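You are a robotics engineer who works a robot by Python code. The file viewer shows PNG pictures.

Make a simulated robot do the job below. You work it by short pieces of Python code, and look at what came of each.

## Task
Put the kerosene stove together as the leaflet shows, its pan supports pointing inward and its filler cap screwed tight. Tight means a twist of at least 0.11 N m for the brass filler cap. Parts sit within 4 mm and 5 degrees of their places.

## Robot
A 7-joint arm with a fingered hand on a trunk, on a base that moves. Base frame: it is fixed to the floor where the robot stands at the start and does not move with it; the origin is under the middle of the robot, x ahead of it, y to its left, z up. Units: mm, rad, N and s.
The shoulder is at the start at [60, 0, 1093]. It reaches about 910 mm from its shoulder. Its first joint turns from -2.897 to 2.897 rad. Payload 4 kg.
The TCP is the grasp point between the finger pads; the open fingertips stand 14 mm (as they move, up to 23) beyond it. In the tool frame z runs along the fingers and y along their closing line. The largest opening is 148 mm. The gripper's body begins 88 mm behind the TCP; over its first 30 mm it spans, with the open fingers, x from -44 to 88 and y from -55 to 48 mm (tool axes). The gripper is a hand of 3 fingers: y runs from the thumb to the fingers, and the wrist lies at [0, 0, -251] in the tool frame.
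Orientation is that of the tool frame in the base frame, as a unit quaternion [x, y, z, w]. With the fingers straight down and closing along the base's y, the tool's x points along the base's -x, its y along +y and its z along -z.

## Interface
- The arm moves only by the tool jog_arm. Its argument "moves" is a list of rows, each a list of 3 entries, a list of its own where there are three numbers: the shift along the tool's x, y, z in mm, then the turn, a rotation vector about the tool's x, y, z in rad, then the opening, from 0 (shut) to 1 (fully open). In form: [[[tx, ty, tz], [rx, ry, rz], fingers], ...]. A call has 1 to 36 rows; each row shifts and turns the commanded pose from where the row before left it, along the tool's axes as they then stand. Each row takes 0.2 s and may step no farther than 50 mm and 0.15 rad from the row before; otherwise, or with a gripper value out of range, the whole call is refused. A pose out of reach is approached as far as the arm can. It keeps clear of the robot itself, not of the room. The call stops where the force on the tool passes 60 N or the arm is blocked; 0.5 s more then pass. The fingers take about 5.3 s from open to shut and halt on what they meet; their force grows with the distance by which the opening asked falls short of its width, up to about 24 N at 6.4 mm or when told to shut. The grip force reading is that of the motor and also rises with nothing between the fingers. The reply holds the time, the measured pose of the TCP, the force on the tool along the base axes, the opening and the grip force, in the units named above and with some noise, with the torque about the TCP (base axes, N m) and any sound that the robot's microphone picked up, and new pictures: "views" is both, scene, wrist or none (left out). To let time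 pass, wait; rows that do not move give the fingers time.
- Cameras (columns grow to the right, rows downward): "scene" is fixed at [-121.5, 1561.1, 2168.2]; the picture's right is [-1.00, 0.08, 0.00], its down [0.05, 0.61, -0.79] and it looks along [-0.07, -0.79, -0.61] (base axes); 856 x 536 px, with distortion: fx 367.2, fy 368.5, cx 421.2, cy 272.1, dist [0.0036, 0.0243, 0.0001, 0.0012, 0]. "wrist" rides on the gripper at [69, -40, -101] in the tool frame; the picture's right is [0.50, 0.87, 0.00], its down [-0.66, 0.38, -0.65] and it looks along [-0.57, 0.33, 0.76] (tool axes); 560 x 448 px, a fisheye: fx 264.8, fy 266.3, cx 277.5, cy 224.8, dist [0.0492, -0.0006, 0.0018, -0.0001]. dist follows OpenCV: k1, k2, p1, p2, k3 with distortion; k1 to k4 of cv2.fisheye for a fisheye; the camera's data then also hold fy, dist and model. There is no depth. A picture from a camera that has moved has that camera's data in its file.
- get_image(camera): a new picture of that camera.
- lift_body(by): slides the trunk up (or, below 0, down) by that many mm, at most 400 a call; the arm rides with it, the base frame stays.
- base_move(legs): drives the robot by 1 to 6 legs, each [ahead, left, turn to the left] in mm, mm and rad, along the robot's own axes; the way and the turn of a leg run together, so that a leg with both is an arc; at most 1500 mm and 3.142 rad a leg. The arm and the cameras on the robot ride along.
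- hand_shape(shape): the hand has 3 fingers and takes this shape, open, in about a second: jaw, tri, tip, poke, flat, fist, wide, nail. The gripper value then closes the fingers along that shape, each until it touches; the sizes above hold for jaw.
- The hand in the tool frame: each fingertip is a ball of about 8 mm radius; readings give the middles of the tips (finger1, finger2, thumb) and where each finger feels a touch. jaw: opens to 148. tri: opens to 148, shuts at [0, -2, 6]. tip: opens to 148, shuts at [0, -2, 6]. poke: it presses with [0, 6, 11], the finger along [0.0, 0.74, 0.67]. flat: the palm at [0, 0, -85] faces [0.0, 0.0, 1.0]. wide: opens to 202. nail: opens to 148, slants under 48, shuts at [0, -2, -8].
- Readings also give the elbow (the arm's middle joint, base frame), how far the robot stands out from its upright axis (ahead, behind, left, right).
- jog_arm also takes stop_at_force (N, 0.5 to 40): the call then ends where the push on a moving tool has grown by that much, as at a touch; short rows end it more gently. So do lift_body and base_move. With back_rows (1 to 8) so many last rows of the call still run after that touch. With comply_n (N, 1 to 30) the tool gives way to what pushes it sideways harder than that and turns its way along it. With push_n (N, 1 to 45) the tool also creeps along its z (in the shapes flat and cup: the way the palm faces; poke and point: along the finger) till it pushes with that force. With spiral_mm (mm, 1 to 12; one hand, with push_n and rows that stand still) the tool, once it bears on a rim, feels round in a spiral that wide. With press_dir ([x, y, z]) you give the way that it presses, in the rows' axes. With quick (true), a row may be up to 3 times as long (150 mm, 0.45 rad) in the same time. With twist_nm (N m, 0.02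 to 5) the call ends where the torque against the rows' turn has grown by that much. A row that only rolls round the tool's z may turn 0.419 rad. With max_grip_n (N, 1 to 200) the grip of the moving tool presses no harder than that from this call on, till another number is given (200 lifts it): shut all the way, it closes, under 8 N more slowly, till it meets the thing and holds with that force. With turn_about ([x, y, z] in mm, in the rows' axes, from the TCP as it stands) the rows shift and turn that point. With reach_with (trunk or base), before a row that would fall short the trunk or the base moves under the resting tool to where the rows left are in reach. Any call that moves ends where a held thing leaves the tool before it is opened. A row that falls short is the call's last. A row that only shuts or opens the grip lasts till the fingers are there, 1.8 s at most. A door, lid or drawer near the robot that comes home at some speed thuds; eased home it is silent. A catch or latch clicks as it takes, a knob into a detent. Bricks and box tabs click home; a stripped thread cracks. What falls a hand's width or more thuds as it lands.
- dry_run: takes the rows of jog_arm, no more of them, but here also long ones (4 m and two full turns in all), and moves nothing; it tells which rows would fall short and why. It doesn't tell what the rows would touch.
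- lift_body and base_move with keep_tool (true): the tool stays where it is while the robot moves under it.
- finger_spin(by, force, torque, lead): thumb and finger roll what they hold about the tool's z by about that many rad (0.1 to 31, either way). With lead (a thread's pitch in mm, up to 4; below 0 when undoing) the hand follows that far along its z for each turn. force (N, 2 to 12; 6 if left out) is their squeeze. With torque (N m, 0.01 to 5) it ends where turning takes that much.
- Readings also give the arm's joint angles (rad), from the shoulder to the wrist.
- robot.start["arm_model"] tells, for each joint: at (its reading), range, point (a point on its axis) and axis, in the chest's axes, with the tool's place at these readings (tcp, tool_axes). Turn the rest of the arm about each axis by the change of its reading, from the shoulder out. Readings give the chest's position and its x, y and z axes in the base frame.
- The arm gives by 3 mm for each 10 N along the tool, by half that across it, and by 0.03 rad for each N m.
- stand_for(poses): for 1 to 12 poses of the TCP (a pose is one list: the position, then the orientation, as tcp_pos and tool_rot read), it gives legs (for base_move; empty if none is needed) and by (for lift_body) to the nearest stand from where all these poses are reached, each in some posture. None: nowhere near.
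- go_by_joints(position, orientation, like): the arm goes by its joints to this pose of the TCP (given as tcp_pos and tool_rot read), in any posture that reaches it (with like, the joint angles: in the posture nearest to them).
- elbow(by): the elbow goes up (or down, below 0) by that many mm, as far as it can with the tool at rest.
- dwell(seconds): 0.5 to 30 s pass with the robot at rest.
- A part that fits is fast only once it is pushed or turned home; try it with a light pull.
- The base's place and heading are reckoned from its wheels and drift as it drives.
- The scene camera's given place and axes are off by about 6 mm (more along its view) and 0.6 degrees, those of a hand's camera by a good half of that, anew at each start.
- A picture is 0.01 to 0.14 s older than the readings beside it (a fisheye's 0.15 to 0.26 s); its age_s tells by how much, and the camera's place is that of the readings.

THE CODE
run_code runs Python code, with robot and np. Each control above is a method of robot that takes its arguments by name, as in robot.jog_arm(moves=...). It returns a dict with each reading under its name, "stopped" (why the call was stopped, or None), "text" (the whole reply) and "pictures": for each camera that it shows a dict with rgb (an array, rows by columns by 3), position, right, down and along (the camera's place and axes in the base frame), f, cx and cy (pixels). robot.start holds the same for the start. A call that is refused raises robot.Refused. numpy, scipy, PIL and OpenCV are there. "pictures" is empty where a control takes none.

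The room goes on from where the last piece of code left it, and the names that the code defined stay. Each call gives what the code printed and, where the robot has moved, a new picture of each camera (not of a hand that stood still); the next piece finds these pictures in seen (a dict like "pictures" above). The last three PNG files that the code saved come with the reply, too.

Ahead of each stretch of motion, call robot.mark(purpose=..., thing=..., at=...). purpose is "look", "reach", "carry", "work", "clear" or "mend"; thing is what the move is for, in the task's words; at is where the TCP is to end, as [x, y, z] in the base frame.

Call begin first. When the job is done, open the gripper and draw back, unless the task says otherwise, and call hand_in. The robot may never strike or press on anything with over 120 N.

Request:
begin()

```text
The code runs in /workdir/runs/start0.
t: 0.0
tcp_pos: [223.0, -247.2, 1159.5]
tool_rot: [-0.001, 1.0, 0.0, 0.001]
force: [-0.3, 0.6, -0.3]
ft_torque: [0.01, -0.02, 0.0]
finger_gap: 147.6
grip_force: 0.0
shape: jaw
fingertips: [[70.8, 41.6, 5.4], [-70.7, 40.8, 5.7], [0.2, -82.3, 5.4]]
joint angles: [0.269, -0.239, -0.592, 1.936, -0.134, 1.408, -2.396]
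elbow: [3.5, -8.8, 1427.3]
trunk travel left (down, up): [-528.0, 62.0]
robot x, y, heading: [0.2, 1.9, -0.002]
stands out: [306.0, 285.0, 321.0, 339.0]
chest position: [0.8, -0.0, 1092.9]
chest axes: [[1.0, 0.0, 0.0], [0.0, 1.0, 0.0], [0.0, 0.0, 1.0]]
at 0 s; pictures: scene, wrist
```

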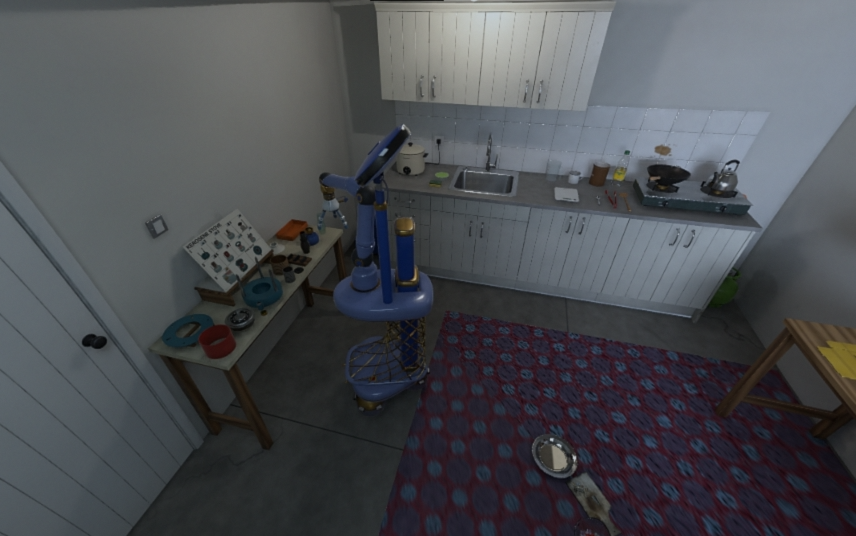

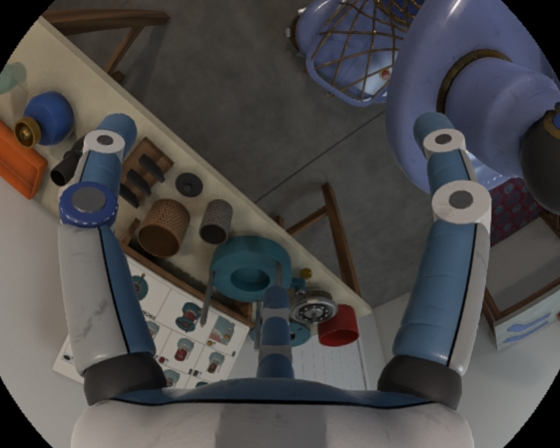

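```python
from PIL import Image
import cv2, json
print(robot.start.keys())
for k,v in robot.start.items():
    if k not in('pictures',): print(k, v)
for c,p in robot.start['pictures'].items():
    print(c,{k:(v if k!='rgb' else v.shape) for k,v in p.items()})
im=Image.fromarray(robot.start['pictures']['scene']['rgb'])
im.crop((140,190,360,380)).resize((1320,1140),Image.LANCZOS).save('a.png')
im=Image.fromarray(robot.start['pictures']['wrist']['rgb'])
im.resize((1400,1120),Image.LANCZOS).save('b.png')
```

```text
dict_keys(['stopped', 'text', 't', 'tcp_pos', 'tool_rot', 'force', 'ft_torque', 'finger_gap', 'grip_force', 'shape', 'fingertips', 'joint angles', 'elbow', 'trunk travel left (down, up)', 'robot x, y, heading', 'stands out', 'chest position', 'chest axes', 'pictures', 'arm_model'])
stopped None
text t: 0.0
tcp_pos: [223.0, -247.2, 1159.5]
tool_rot: [-0.001, 1.0, 0.0, 0.001]
force: [-0.3, 0.6, -0.3]
ft_torque: [0.01, -0.02, 0.0]
finger_gap: 147.6
grip_force: 0.0
shape: jaw
fingertips: [[70.8, 41.6, 5.4], [-70.7, 40.8, 5.7], [0.2, -82.3, 5.4]]
joint angles: [0.269, -0.239, -0.592, 1.936, -0.134, 1.408, -2.396]
elbow: [3.5, -8.8, 1427.3]
trunk travel left (down, up): [-528.0, 62.0]
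robot x, y, heading: [0.2, 1.9, -0.002]
stands out: [306.0, 285.0, 321.0, 339.0]
chest position: [0.8, -0.0, 1092.9]
chest axes: [[1.0, 0.0, 0.0], [0.0, 1.0, 0.0], [0.0, 0.0, 1.0]]
t 0.0
tcp_pos [223.0, -247.2, 1159.5]
tool_rot [-0.001, 1.0, 0.0, 0.001]
force [-0.3, 0.6, -0.3]
ft_torque [0.01, -0.02, 0.0]
finger_gap 147.6
grip_force 0.0
shape jaw
fingertips [[70.8, 41.6, 5.4], [-70.7, 40.8, 5.7], [0.2, -82.3, 5.4]]
joint angles [0.269, -0.239, -0.592, 1.936, -0.134, 1.408, -2.396]
elbow [3.5, -8.8, 1427.3]
trunk travel left (down, up) [-528.0, 62.0]
robot x, y, heading [0.2, 1.9, -0.002]
stands out [306.0, 285.0, 321.0, 339.0]
chest position [0.8, -0.0, 1092.9]
chest axes [[1.0, 0.0, 0.0], [0.0, 1.0, 0.0], [0.0, 0.0, 1.0]]
arm_model {'at': [0.26913, -0.23946, -0.59114, 1.93487, -0.13439, 1.40813, -2.39599], 'range': [[-2.86234, 2.86234], [-1.46608, 2.05949], [-2.56563, 2.56563], [0.03491, 2.56563], [-2.86234, 2.86234], [-2.00713, 2.00713], [-3.00197, 3.00197]], 'point': [[60.0, 0.0, -161.7], [60.0, 0.0, 0.2], [37.0, 6.3, 98.3], [6.1, -6.2, 334.4], [75.7, -88.9, 353.3], [223.0, -248.3, 317.7], [223.0, -248.3, 247.7]], 'axis': [[0.0, 0.0, -1.0], [0.2659, 0.964, 0.0], [-0.2286, 0.0631, 0.9715], [0.7427, 0.6564, 0.1322], [0.6695, -0.7249, -0.162], [0.7346, 0.6785, 0.0], [0.0, 0.0, -1.0]], 'slides': [False, False, False, False, False, False, False], 'tcp': [223.0, -248.3, 67.0], 'tool_axes': [[-1.0, 0.0, 0.0], [0.0, 1.0, 0.0], [0.0, 0.0, -1.0]]}
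scene {'position': array([-121.5, 1561.1, 2168.2]), 'right': array([-0.9966,  0.0822,  0.    ]), 'down': array([ 0.0499,  0.6052, -0.7945]), 'along': array([-0.0653, -0.7918, -0.6073]), 'f': 367.2, 'cx': 421.2, 'cy': 272.1, 'fy': 368.5, 'dist': array([0.0036, 0.0243, 0.0001, 0.0012, 0.    ]), 'model': 'radial', 'age_s': 0.083, 'rgb': (536, 856, 3)}
wrist {'position': array([ 153.9, -289. , 1258.5]), 'right': array([-5.011e-01,  8.654e-01,  5.000e-04]), 'down': array([0.6547, 0.3787, 0.6541]), 'along': array([ 0.5659,  0.3282, -0.7564]), 'f': 264.8, 'cx': 277.5, 'cy': 224.8, 'fy': 266.3, 'dist': array([ 0.0492, -0.0006,  0.0018, -0.0001]), 'model': 'fisheye', 'age_s': 0.171, 'rgb': (448, 560, 3)}
at 0 s; pictures: a.png, b.png
```

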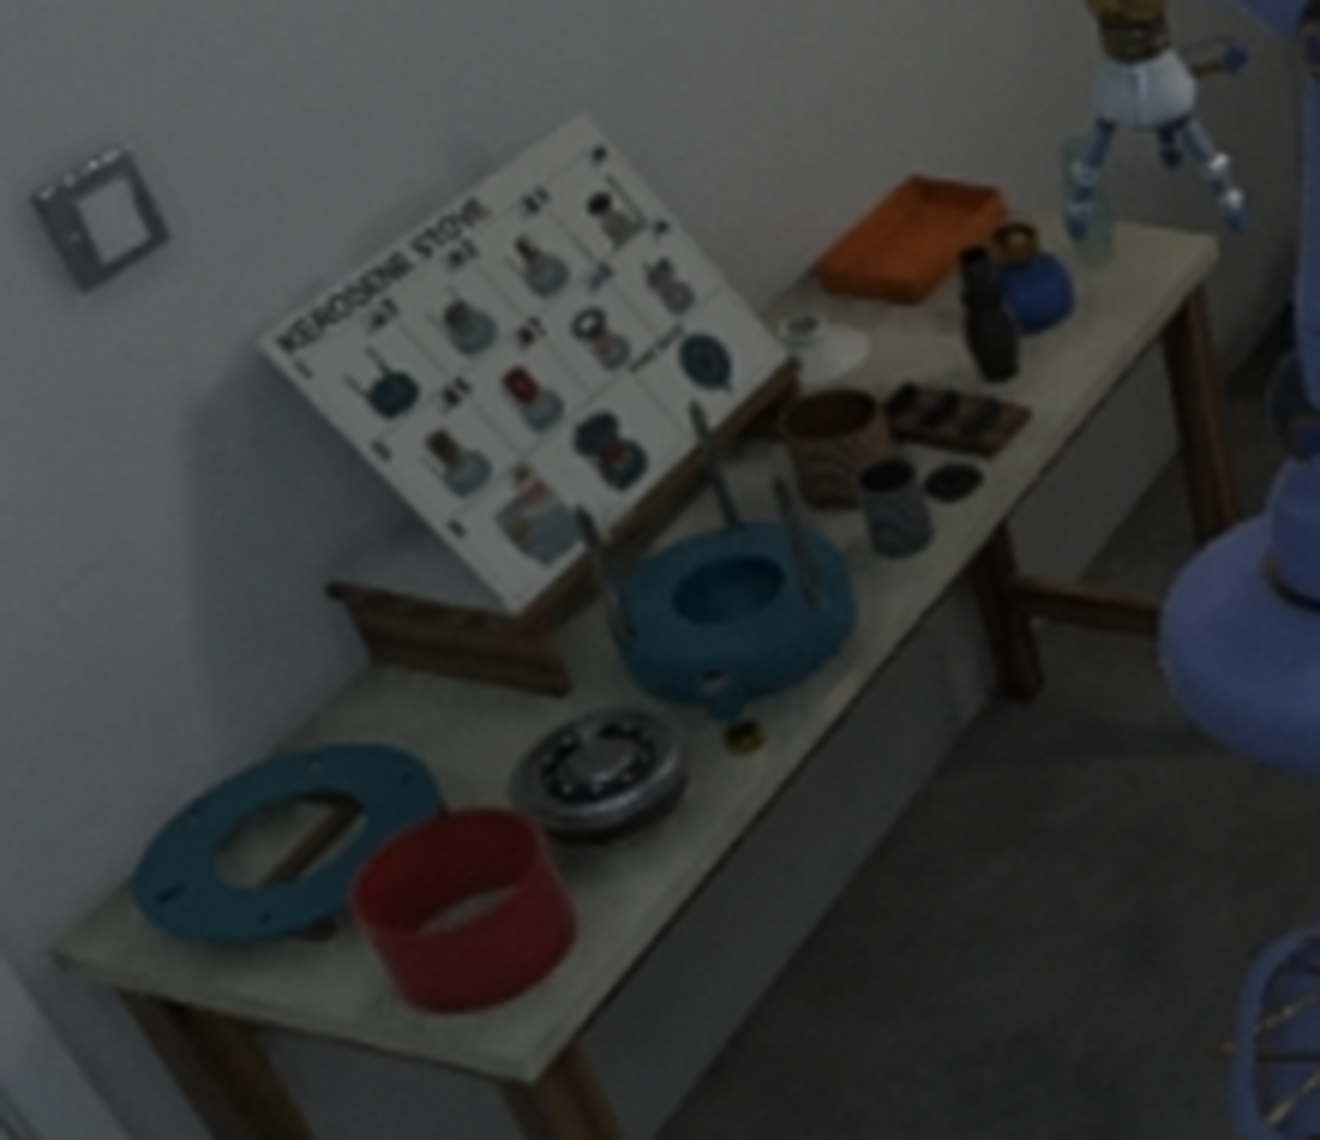

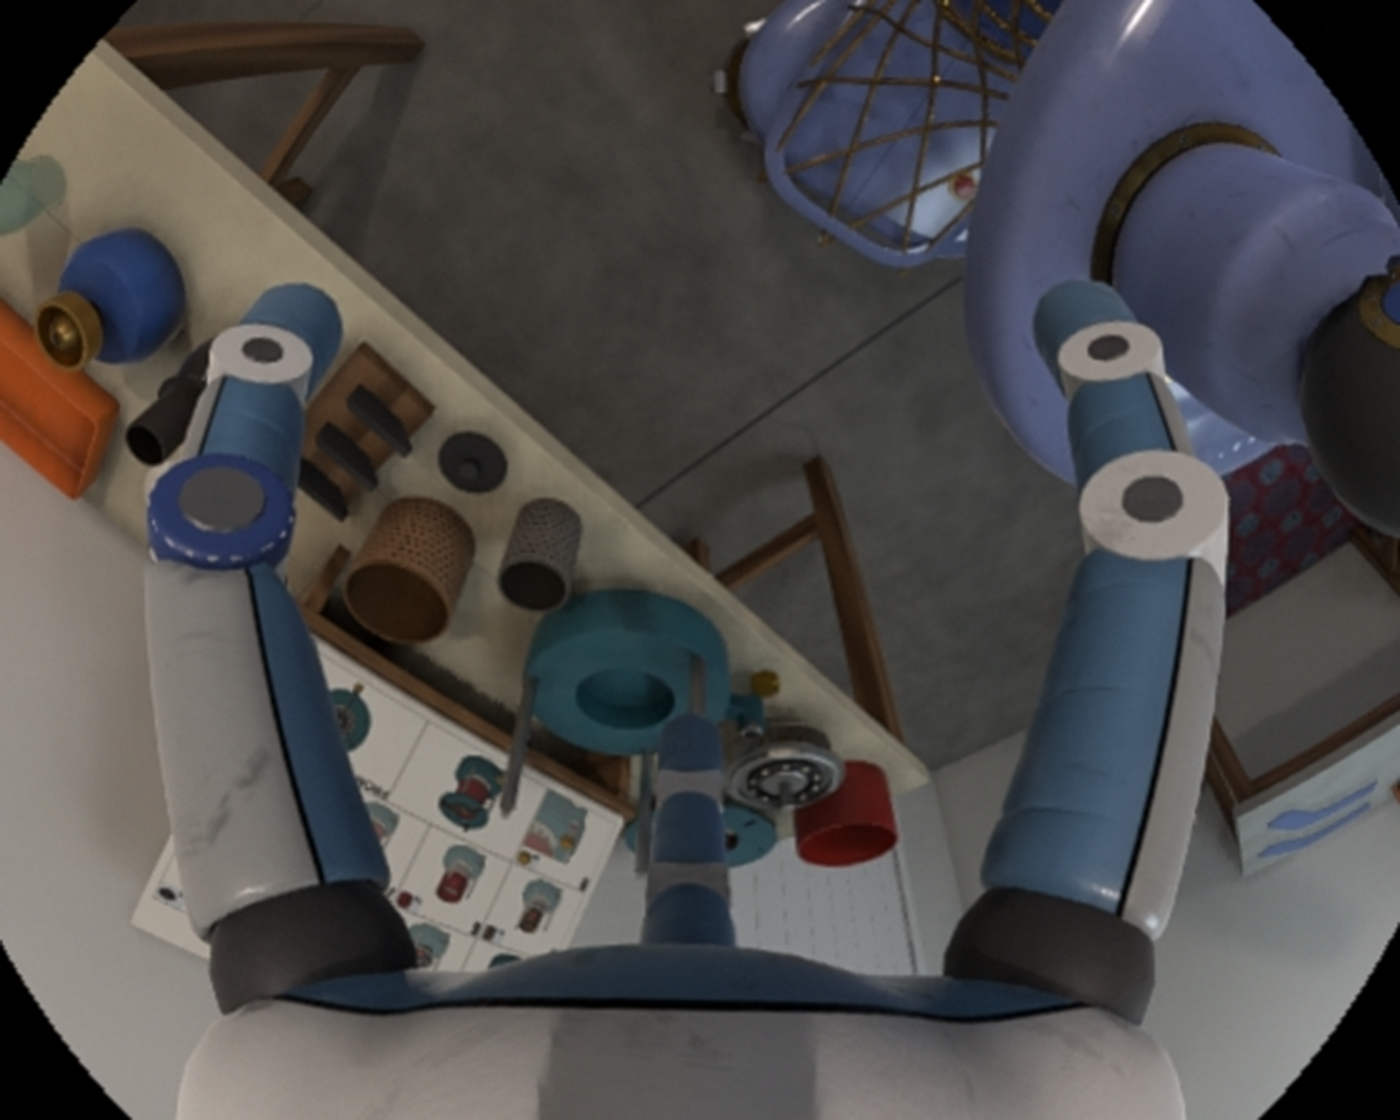

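```python
from scipy.spatial.transform import Rotation as Rot, Slerp
def K(p): return np.array([[p['f'],0,p['cx']],[0,p['fy'],p['cy']],[0,0,1.]])
def Rc(p): return np.array([p['right'],p['down'],p['along']])  # base->cam
def ray(p,u,v):
    pt=np.array([[[u,v]]],float)
    if p['model']=='fisheye':
        x=(u-p['cx'])/p['f']; y=(v-p['cy'])/p['fy']; rd=np.hypot(x,y); th=rd; k=p['dist']
        for _ in range(20):
            th=th-(th*(1+k[0]*th**2+k[1]*th**4+k[2]*th**6+k[3]*th**8)-rd)/(1+3*k[0]*th**2+5*k[1]*th**4+7*k[2]*th**6+9*k[3]*th**8)
        d=np.array([np.sin(th)*x/max(rd,1e-9),np.sin(th)*y/max(rd,1e-9),np.cos(th)])
    else:
        n=cv2.undistortPoints(pt,K(p),np.array(p['dist']))[0,0]; d=np.array([n[0],n[1],1.])
    d=Rc(p).T@d
    return np.array(p['position'],float),d/np.linalg.norm(d)
def proj(p,X):
    X=np.atleast_2d(np.array(X,float)); c=(X-p['position'])@Rc(p).T
    if p['model']=='fisheye':
        r=np.hypot(c[:,0],c[:,1]); th=np.arctan2(r,c[:,2]); k=p['dist']
        rd=th*(1+k[0]*th**2+k[1]*th**4+k[2]*th**6+k[3]*th**8); r=np.maximum(r,1e-9)
        return np.c_[p['cx']+p['f']*rd*c[:,0]/r,p['cy']+p['fy']*rd*c[:,1]/r]
    return cv2.projectPoints(c,np.zeros(3),np.zeros(3),K(p),np.array(p['dist']))[0][:,0]
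def onz(p,u,v,z):
    o,d=ray(p,u,v); return o+d*(z-o[2])/d[2]
def tri(*obs):
    A=np.zeros((3,3));b=np.zeros(3);rs=[]
    for p,u,v in obs:
        o,d=ray(p,u,v); M=np.eye(3)-np.outer(d,d); A+=M;b+=M@o; rs.append((o,M))
    X=np.linalg.solve(A,b)
    return X.round(1),[round(float(np.linalg.norm(M@(X-o))),1) for o,M in rs]
np.set_printoptions(suppress=True,precision=3)
S0=robot.start['pictures']['scene'];W0=robot.start['pictures']['wrist']
def s(u,v): return (S0,140+(u+.5)/6-.5,190+(v+.5)/6-.5)
def w(u,v): return (W0,(u+.5)/2.5-.5,(v+.5)/2.5-.5)
for n,a,b in [('cap',(743,733),(765,685)),('disc',(953,482),(473,462)),('greytop',(887,475),(535,585)),('browntop',(833,412),(397,603)),('well',(729,590),(624,699)),('redtop',(450,868),(846,842)),('burner',(598,755),(787,779)),('rod1',(696,403),(508,810)),('rod2',(580,510),(642,870)),('cornerL',(535,1070),(928,778)),('lamp',(1015,237),(63,330)),('leafBL',(517,612),(622,822)),('leafTR',(583,115),(133,922))]:
    print(n,tri(s(*a),w(*b)))
# average scene pictures
def avg(cam,n=6):
    ps=[robot.get_image(camera=cam)['pictures'][cam] for _ in range(n)]
    p=dict(ps[-1]); p['rgb']=np.mean([q['rgb'].astype(float) for q in ps],0)
    for k in('position','right','down','along'): p[k]=np.mean([q[k] for q in ps],0)
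    return p
SA=avg('scene',8)
def crop(p,box,sc,name,gam=1.0,gain=1.0):
    a=np.clip(255*((np.asarray(p['rgb'],float)*gain/255)**gam),0,255).astype(np.uint8)
    im=Image.fromarray(a).crop(box); im=im.resize((int(im.width*sc),int(im.height*sc)),Image.BICUBIC); im.save(name); return im
crop(SA,(175,200,285,300),12,'a.png',gain=1.8)
```

```text
cap (array([604. ,  61.5, 806. ]), [1.2, 1.2])
disc (array([ 488.1, -305.7,  803.2]), [2.8, 2.8])
greytop (array([ 520.9, -221.7,  876.7]), [2.0, 2.0])
browntop (array([ 591.5, -319.9,  886.9]), [1.9, 1.9])
well (array([642.7, -85. , 853.8]), [2.8, 2.8])
redtop (array([749.8, 285.2, 884.3]), [0.1, 0.1])
burner (array([685.9, 142.6, 861.4]), [2.0, 2.0])
rod1 (array([ 656. , -176.2, 1001.3]), [1.1, 1.1])
rod2 (array([713.2, -23.6, 997.4]), [0.1, 0.1])
cornerL (array([681.6, 405.7, 787.2]), [6.1, 6.1])
lamp (array([ 459.4, -636.3,  896.4]), [2.1, 2.1])
leafBL (array([794.2, -11.1, 902.3]), [4.2, 4.2])
leafTR (array([ 793.4, -450.7, 1159.3]), [2.1, 2.1])
at 0 s; pictures: a.png
```

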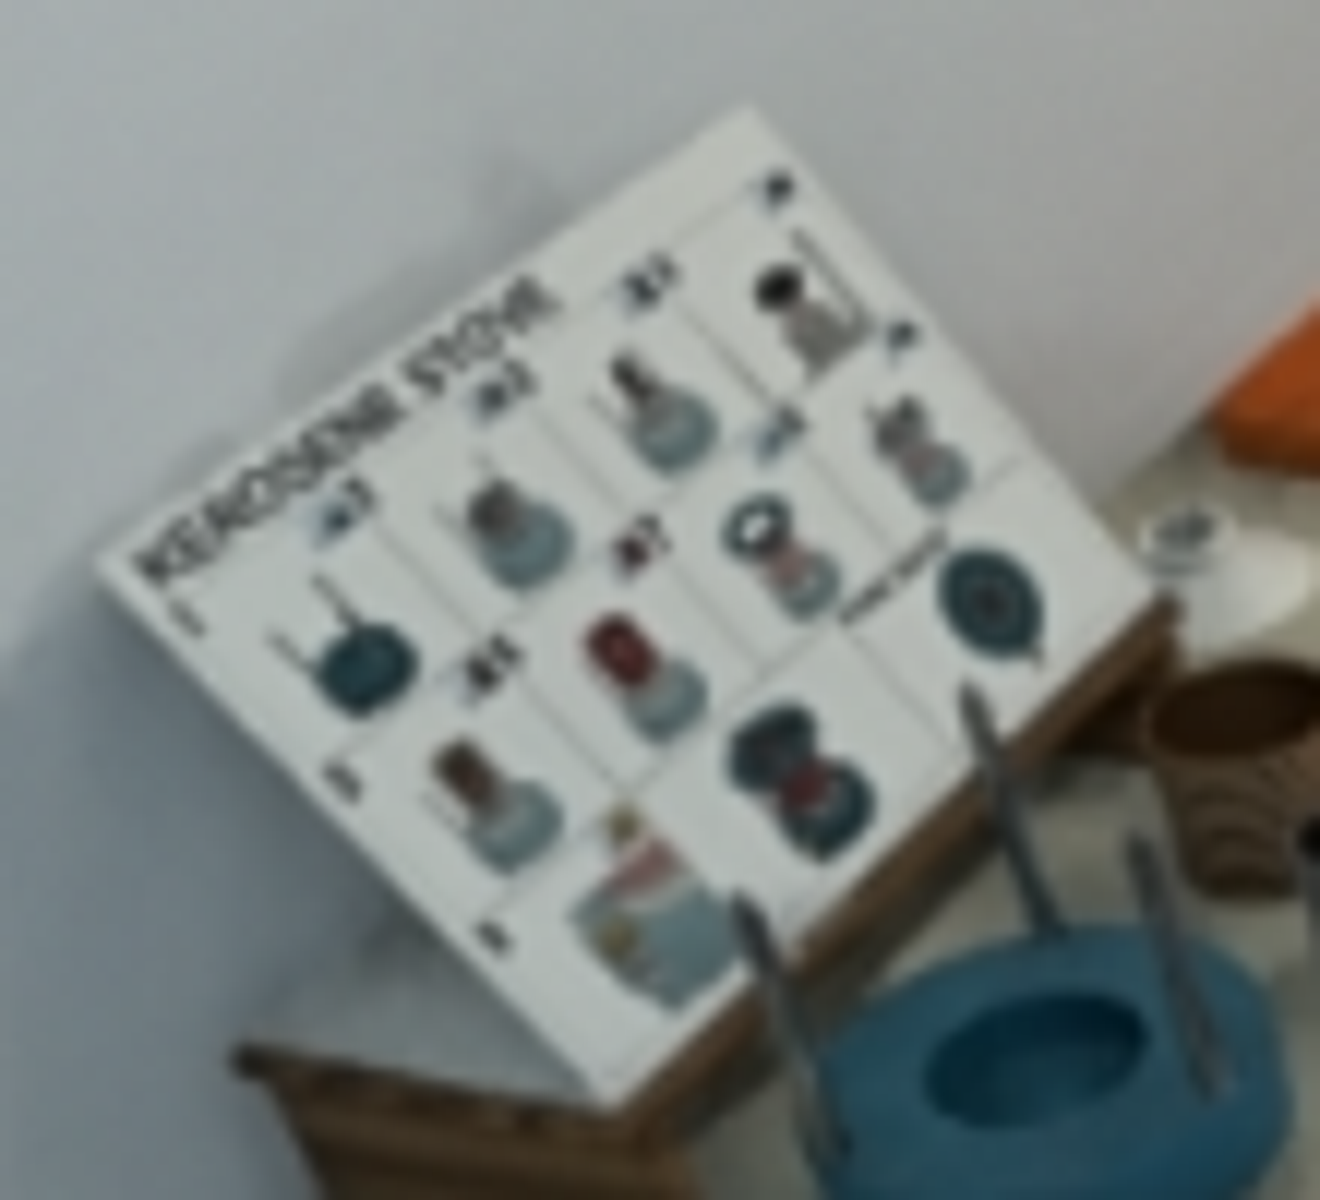

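```python
WA=avg('wrist',8)
def ortho(p,x0,x1,y0,y1,z,sc,name=None,gain=1.3,grid=50):
    # picture: up = +x, left = +y
    xs=x1-(np.arange(int((x1-x0)*sc))+.5)/sc; ys=y1-(np.arange(int((y1-y0)*sc))+.5)/sc
    X,Y=np.meshgrid(xs,ys,indexing='ij'); P=np.c_[X.ravel(),Y.ravel(),np.full(X.size,z)]
    uv=proj(p,P).astype(np.float32)
    a=cv2.remap(np.asarray(p['rgb'],np.float32),uv[:,0].reshape(X.shape),uv[:,1].reshape(X.shape),cv2.INTER_CUBIC)
    a=np.clip(a*gain,0,255).astype(np.uint8).copy()
    if grid:
        b=a.copy()
        for x in range(int(np.ceil(x0/grid)*grid),int(x1)+1,grid):
            r=int((x1-x)*sc); cv2.line(b,(0,r),(a.shape[1],r),(255,255,0),1); cv2.putText(a,str(x),(2,r-2),0,.45,(255,255,0),1);cv2.putText(b,str(x),(2,r-2),0,.45,(255,255,0),1)
        for y in range(int(np.ceil(y0/grid)*grid),int(y1)+1,grid):
            c=int((y1-y)*sc); cv2.line(b,(c,0),(c,a.shape[0]),(255,255,0),1); cv2.putText(a,str(y),(c+2,12),0,.45,(255,255,0),1);cv2.putText(b,str(y),(c+2,12),0,.45,(255,255,0),1)
        a=cv2.addWeighted(a,.7,b,.3,0)
    if name: Image.fromarray(a).save(name)
    return a
ortho(SA,200,1100,-900,500,790,1,'a.png',1.8,100)
ortho(WA,200,1100,-900,500,790,1,'b.png',1.4,100)
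for uv in [(100,42),(400,310),(640,520),(928,775)]: print(onz(*w(*uv),790))
```

```text
[ 284.589 -725.387  790.   ]
[ 397.874 -406.25   790.   ]
[ 485.434 -152.693  790.   ]
[681.15  399.557 790.   ]
at 0 s; pictures: a.png, b.png
```

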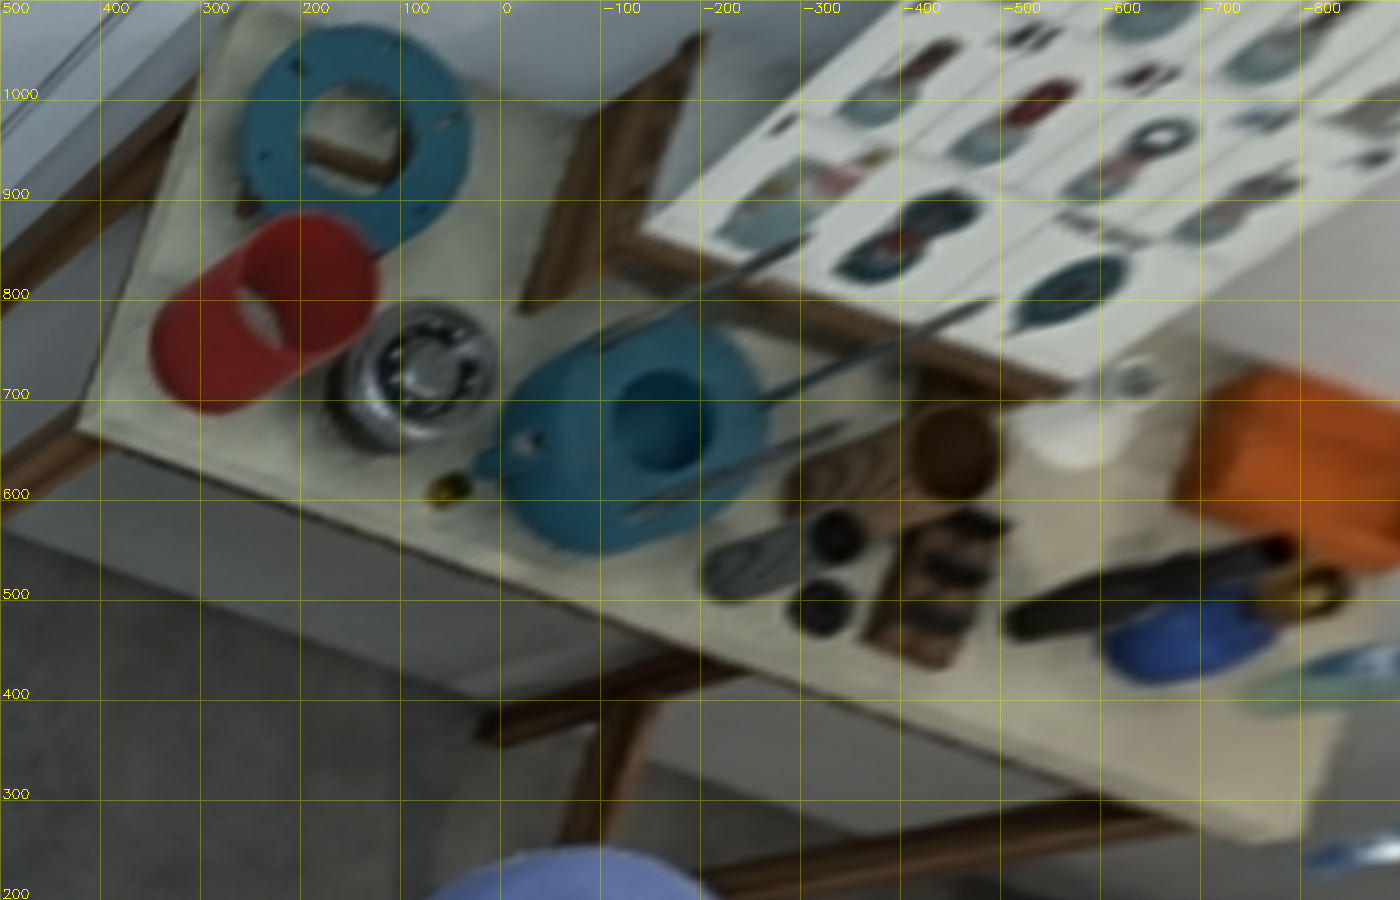

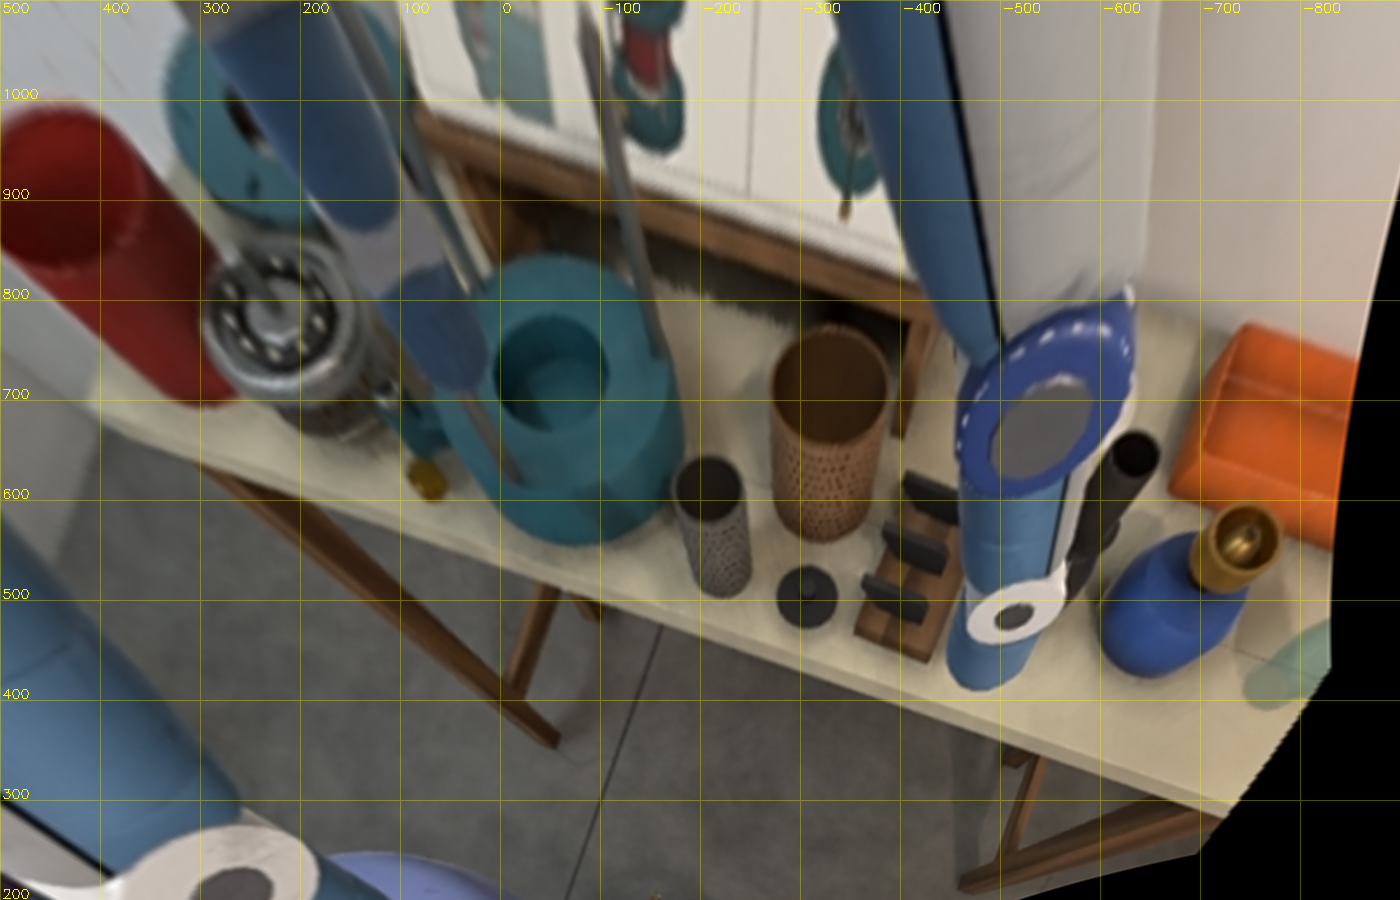

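```python
r=robot.get_image(camera='wrist'); print(r['text'], r.keys())
AM=robot.start['arm_model']
def fk(q):
    R=np.eye(3);t=np.zeros(3);pts=[]
    for i in range(7):
        a=np.array(AM['axis'][i]);a=a/np.linalg.norm(a);p=np.array(AM['point'][i])
        pts.append(R@p+t)
        Ri=Rot.from_rotvec(a*(q[i]-AM['at'][i])).as_matrix()
        t=R@(p-Ri@p)+t;R=R@Ri
    return R@np.array(AM['tcp'])+t,R@np.array(AM['tool_axes']).T,pts
print(fk(np.zeros(7)))
CAMP=np.array([69,-40,-101.])
R0=Rot.from_quat(robot.start['tool_rot']).as_matrix()
CAMR=Rc(W0)@R0   # rows right,down,along in tool
print(CAMR,R0.T@(W0['position']-robot.start['tcp_pos']))
def down(yaw):  # yaw deg about base z from default
    return Rot.from_euler('z',yaw,degrees=True).as_matrix()@np.diag([-1,1,-1.])
N=np.array([.946,-.324,0]);T=np.array([.324,.946,0]);Z=np.array([0,0,1.])
BL=np.array([794,-11,902.]);TR=np.array([793,-451,1159.]);BR=BL+T*((TR-BL)@T);TL=TR-T*((TR-BL)@T);LC=(BL+TR)/2
def simcam(P,R):
    p=dict(W0);M=CAMR@R.T;p['position']=P+R@CAMP;p['right'],p['down'],p['along']=M;return p
el=np.radians(33);C=LC+330*(-N*np.cos(el)+Z*np.sin(el))
Rl=Rot.from_rotvec(-T*np.radians(25)).as_matrix()@down(-49)
Pl=C-Rl@CAMP
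print(Pl,Pl-251*Rl[:,2],proj(simcam(Pl,Rl),[BL,BR,TL,TR,[643,-85,854],[521,-222,876]]))
```

```text
taken dict_keys(['stopped', 'text', 'taken', 'pictures'])
(array([ 60.097,  -0.033, 910.926]), array([[-0., -1.,  0.],
       [ 1., -0.,  0.],
       [-0.,  0.,  1.]]), [array([  60. ,    0. , -161.7]), array([60. ,  0. ,  0.2]), array([ 60.1  ,  -0.043, 101.157]), array([ 96.551,   0.007, 336.796]), array([ 60.081,  -0.087, 440.287]), array([ 60.078,  -0.033, 660.226]), array([ 60.083,  -0.033, 730.226])])
[[ 0.499  0.866 -0.002]
 [-0.657  0.377 -0.653]
 [-0.565  0.327  0.758]] [ 68.985 -41.662 -99.138]
[ 640.451 -178.571 1152.397] [ 540.102 -144.202 1379.883] [[423.365  85.755]
 [131.097  86.59 ]
 [423.666 292.028]
 [131.896 292.837]
 [352.772 -22.226]
 [195.684 -79.534]]
at 0 s; pictures: none, as the robot has not moved
```

```python
last=dict(robot.start)
LOG=[]
def upd(r,show=True):
    global last
    last=r; LOG.append({k:v for k,v in r.items() if k!='pictures'})
    if show: print('\n'.join(l for l in r['text'].split('\n') if not l.startswith(('chest axes','stands out','trunk travel','robot x','elbow'))));print('--')
    return r
def pose(): return np.array(last['tcp_pos'],float),Rot.from_quat(last['tool_rot']).as_matrix()
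G=[1.0]
def rows_from(poses,P,R):
    rows=[]
    for Pn,Rn,g in poses:
        rows.append([(R.T@(Pn-P)).tolist(),Rot.from_matrix(R.T@Rn).as_rotvec().tolist(),float(np.clip(g,0,1))]);P,R=Pn,Rn
    return rows
def plan(wps,step=42,rstep=0.14,blend=30,start=None,ease=True):
    # wps: list of (P,R,g); None keeps the value. rounded corners, eased ends
    P,R=start or pose(); Ps=[P];Rs=[R];gs=[G[0]]
    for p,r_,g in wps:
        Ps.append(Ps[-1] if p is None else np.array(p,float));Rs.append(Rs[-1] if r_ is None else r_);gs.append(gs[-1] if g is None else g)
    L=[max(np.linalg.norm(Ps[i+1]-Ps[i])/step,Rot.from_matrix(Rs[i].T@Rs[i+1]).magnitude()/rstep,1e-3) for i in range(len(wps))]
    s_=np.r_[0,np.cumsum(L)];tot=s_[-1]
    sl=Slerp(s_,Rot.from_matrix(Rs));Ps=np.array(Ps)
    lin=lambda x:np.array([np.interp(x,s_,Ps[:,k]) for k in range(3)])
    def pos(x):
        for i in range(1,len(s_)-1):
            b=min(blend/step,L[i-1]/2,L[i]/2)
            if b>0 and abs(x-s_[i])<b:
                u=(x-s_[i]+b)/(2*b);return (1-u)**2*lin(s_[i]-b)+2*u*(1-u)*Ps[i]+u*u*lin(s_[i]+b)
        return lin(x)
    n=1
    while True:
        wv=np.array([min(1,(i+1)/2.5,(n-i)/3) for i in range(n)]) if ease else np.ones(n)
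        if wv.sum()>=tot-1e-9: break
        n+=1
    xs=np.minimum(np.cumsum(wv)/wv.sum()*tot,tot)
    return rows_from([(pos(x),sl(x).as_matrix(),np.interp(x,s_,gs)) for x in xs],P,R),gs[-1]
def go(wps,step=42,rstep=0.14,blend=30,show=True,still=0,ease=True,**kw):
    rows,g=plan(wps,step,rstep,blend,ease=ease)
    rows+=[[[0,0,0],[0,0,0],g]]*still
    for i in range(0,len(rows),36):
        r=robot.jog_arm(moves=rows[i:i+36],**kw)
        if r['stopped']: break
    G[0]=g
    return upd(r,show)
def dry(wps,**kw):
    rows,g=plan(wps,**kw); print(len(rows),robot.dry_run(moves=rows[:36])['text'])
th=-0.33;D=(148*N+205*T)[:2]
V=np.array([[np.sin(th)/th,-(1-np.cos(th))/th],[(1-np.cos(th))/th,np.sin(th)/th]])
a,l=np.linalg.solve(V,D);print(D,a,l)
Rl=Rot.from_rotvec(-T*np.radians(22)).as_matrix()@down(-49);Pl=C-Rl@CAMP
robot.mark(purpose='look',thing='leaflet',at=Pl.tolist())
r=upd(robot.base_move(legs=[[a,l,th]]));print(r['robot x, y, heading'],r['stands out'])
dry([(Pl,Rl,1)])
```

```text
[206.428 145.978] 180.46488695856365 178.71145897677252
t: 1.9
tcp_pos: [332.1, -160.5, 1159.1]
tool_rot: [0.167, 0.986, 0.0, 0.0]
force: [-0.1, 0.5, 0.1]
ft_torque: [-0.03, -0.04, -0.02]
finger_gap: 147.6
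grip_force: 0.0
shape: jaw
fingertips: [[70.8, 41.6, 5.4], [-70.7, 40.8, 5.7], [0.2, -82.3, 5.4]]
joint angles: [0.269, -0.239, -0.592, 1.936, -0.134, 1.408, -2.396]
chest position: [204.1, 147.4, 1092.0]
--
[203.2, 148.2, -0.34] [305.0, 321.0, 320.0, 340.0]
10 every row is in reach
fingertips at the last pose, as now bent (base frame): [[628.0, -98.0, 1126.0], [712.0, -203.0, 1172.0], [582.0, -233.0, 1126.0]]
at 2 s; pictures: scene, wrist
```

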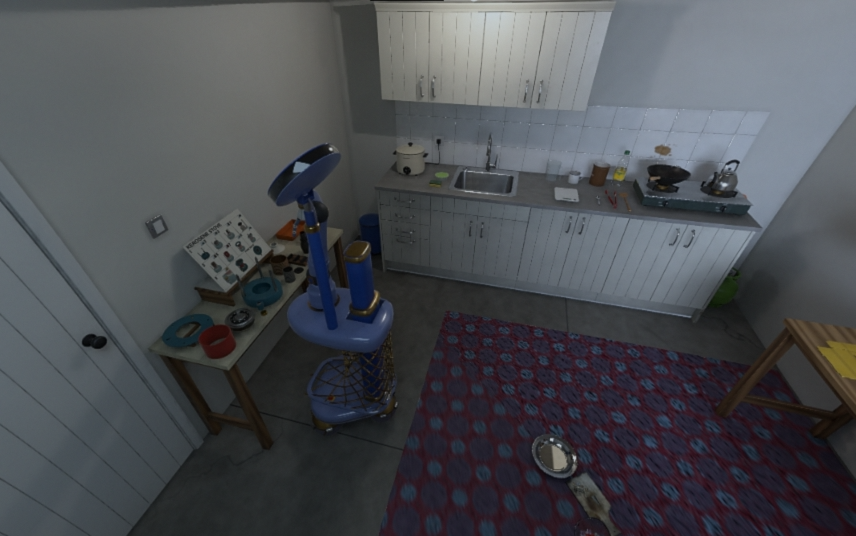

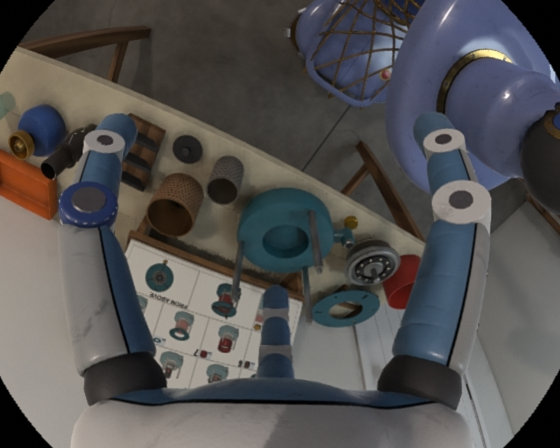

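```python
VW={}
def snap(name,n=6):
    p=avg('wrist',n);p['P'],p['R']=pose();p['q']=last['joint angles'];VW[name]=p;return p
snap('w1')
P,R=pose()
Rm=Slerp([0,1],Rot.from_matrix([R,Rl]))(0.3).as_matrix()
go([(P+(Pl-P)*0.62,Rm,1)],show=False);snap('w2')
go([(Pl,Rl,1)]);snap('w3',10)
def full(p,name,sc=2.5,gain=1.25,rot=False):
    im=crop(p,(0,0,560,448),sc,name,gain=gain)
    if rot: im.rotate(180).save(name)
full(VW['w2'],'a.png')
crop(VW['w3'],(110,70,450,350),4.5,'b.png',gain=1.2).rotate(180).save('b.png')
```

```text
t: 5.3
tcp_pos: [639.6, -176.3, 1145.1]
tool_rot: [0.407, 0.894, 0.019, 0.189]
force: [0.3, -0.1, -0.7]
ft_torque: [-0.03, 0.01, 0.01]
finger_gap: 147.6
grip_force: 0.1
shape: jaw
fingertips: [[70.8, 41.6, 5.4], [-70.7, 40.8, 5.7], [0.2, -82.3, 5.4]]
joint angles: [0.077, 0.127, -0.387, 1.705, 0.26, 0.988, -1.614]
joints allow a turn about the tool's z of: [4.712, -1.396]
chest position: [205.1, 148.1, 1093.1]
--
at 5 s; pictures: scene, wrist, a.png, b.png
```

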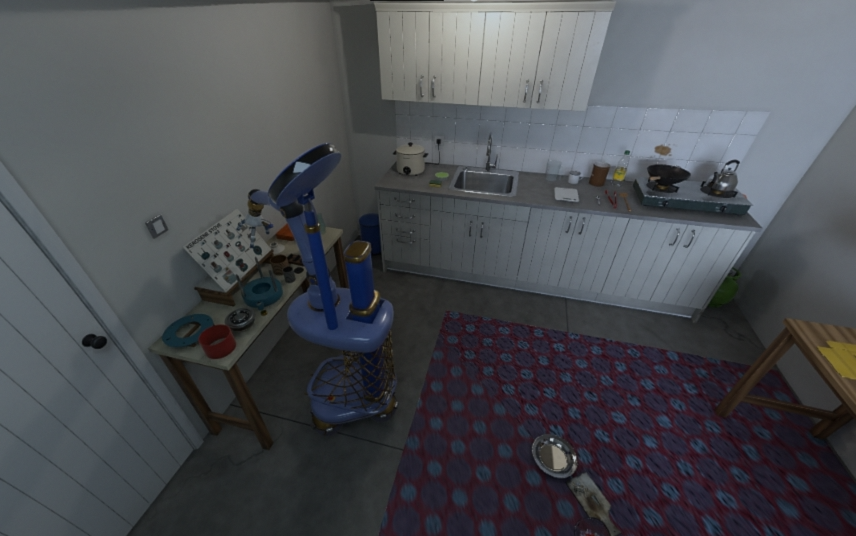

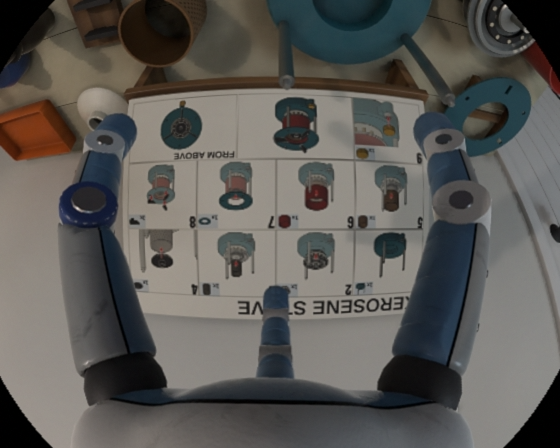

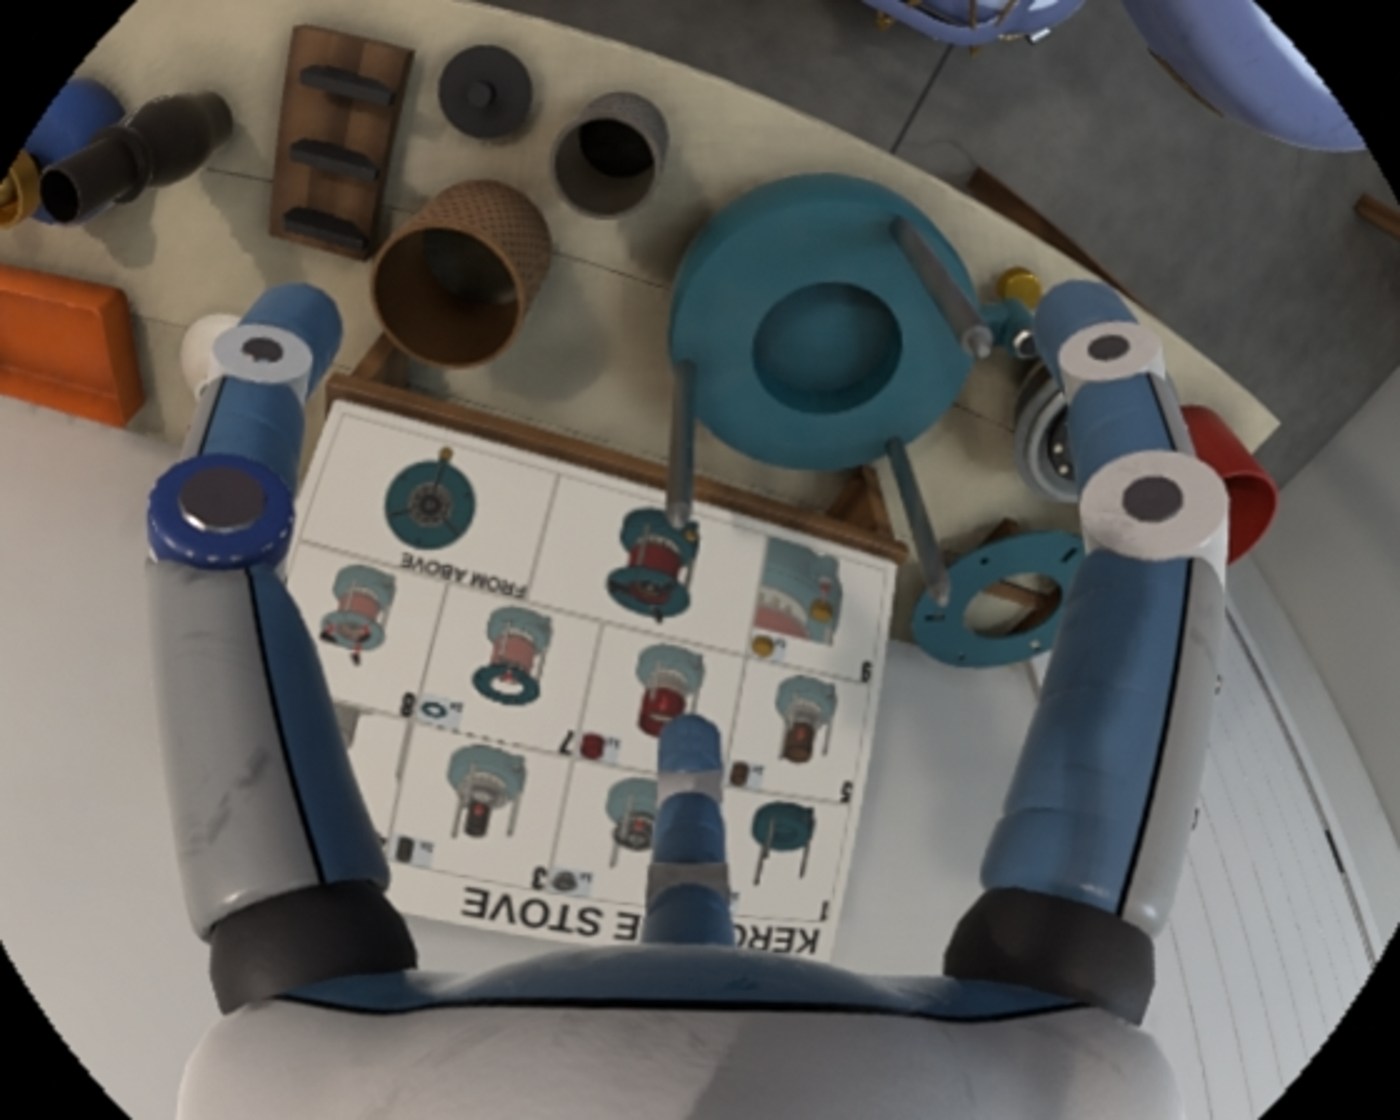

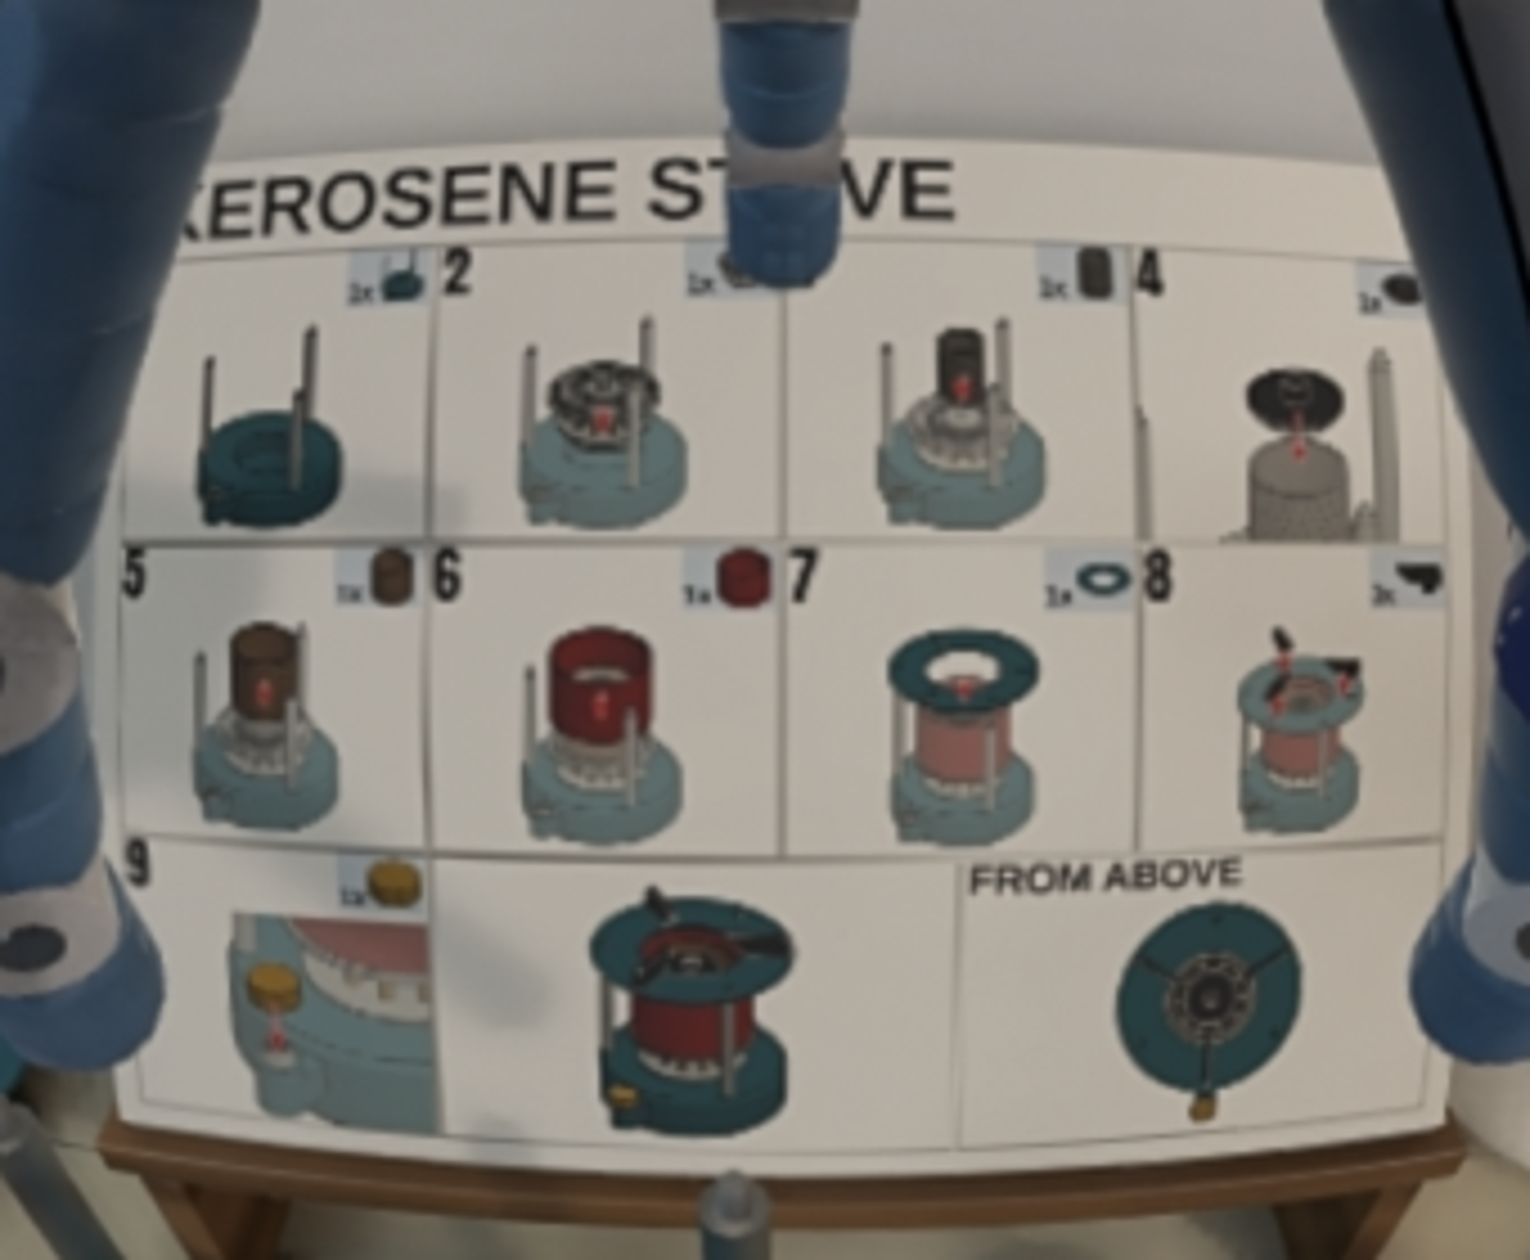

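```python
from scipy.ndimage import gaussian_filter
def sharp(p,a=1.2,sg=1.0):
    q=dict(p);x=np.asarray(p['rgb'],float);q['rgb']=np.clip(x+a*(x-gaussian_filter(x,(sg,sg,0))),0,255);return q
p=sharp(snap('w3',24))
crop(p,(120,90,330,235),7,'a.png',gain=1.2,gam=.7).rotate(180).save('a.png')
crop(p,(130,215,425,300),5.2,'b.png',gain=1.2,gam=.7).rotate(180).save('b.png')
crop(p,(400,0,560,170),7,'c.png',gain=1.3,gam=.8)
```

```text
at 5 s; pictures: a.png, b.png, c.png
```

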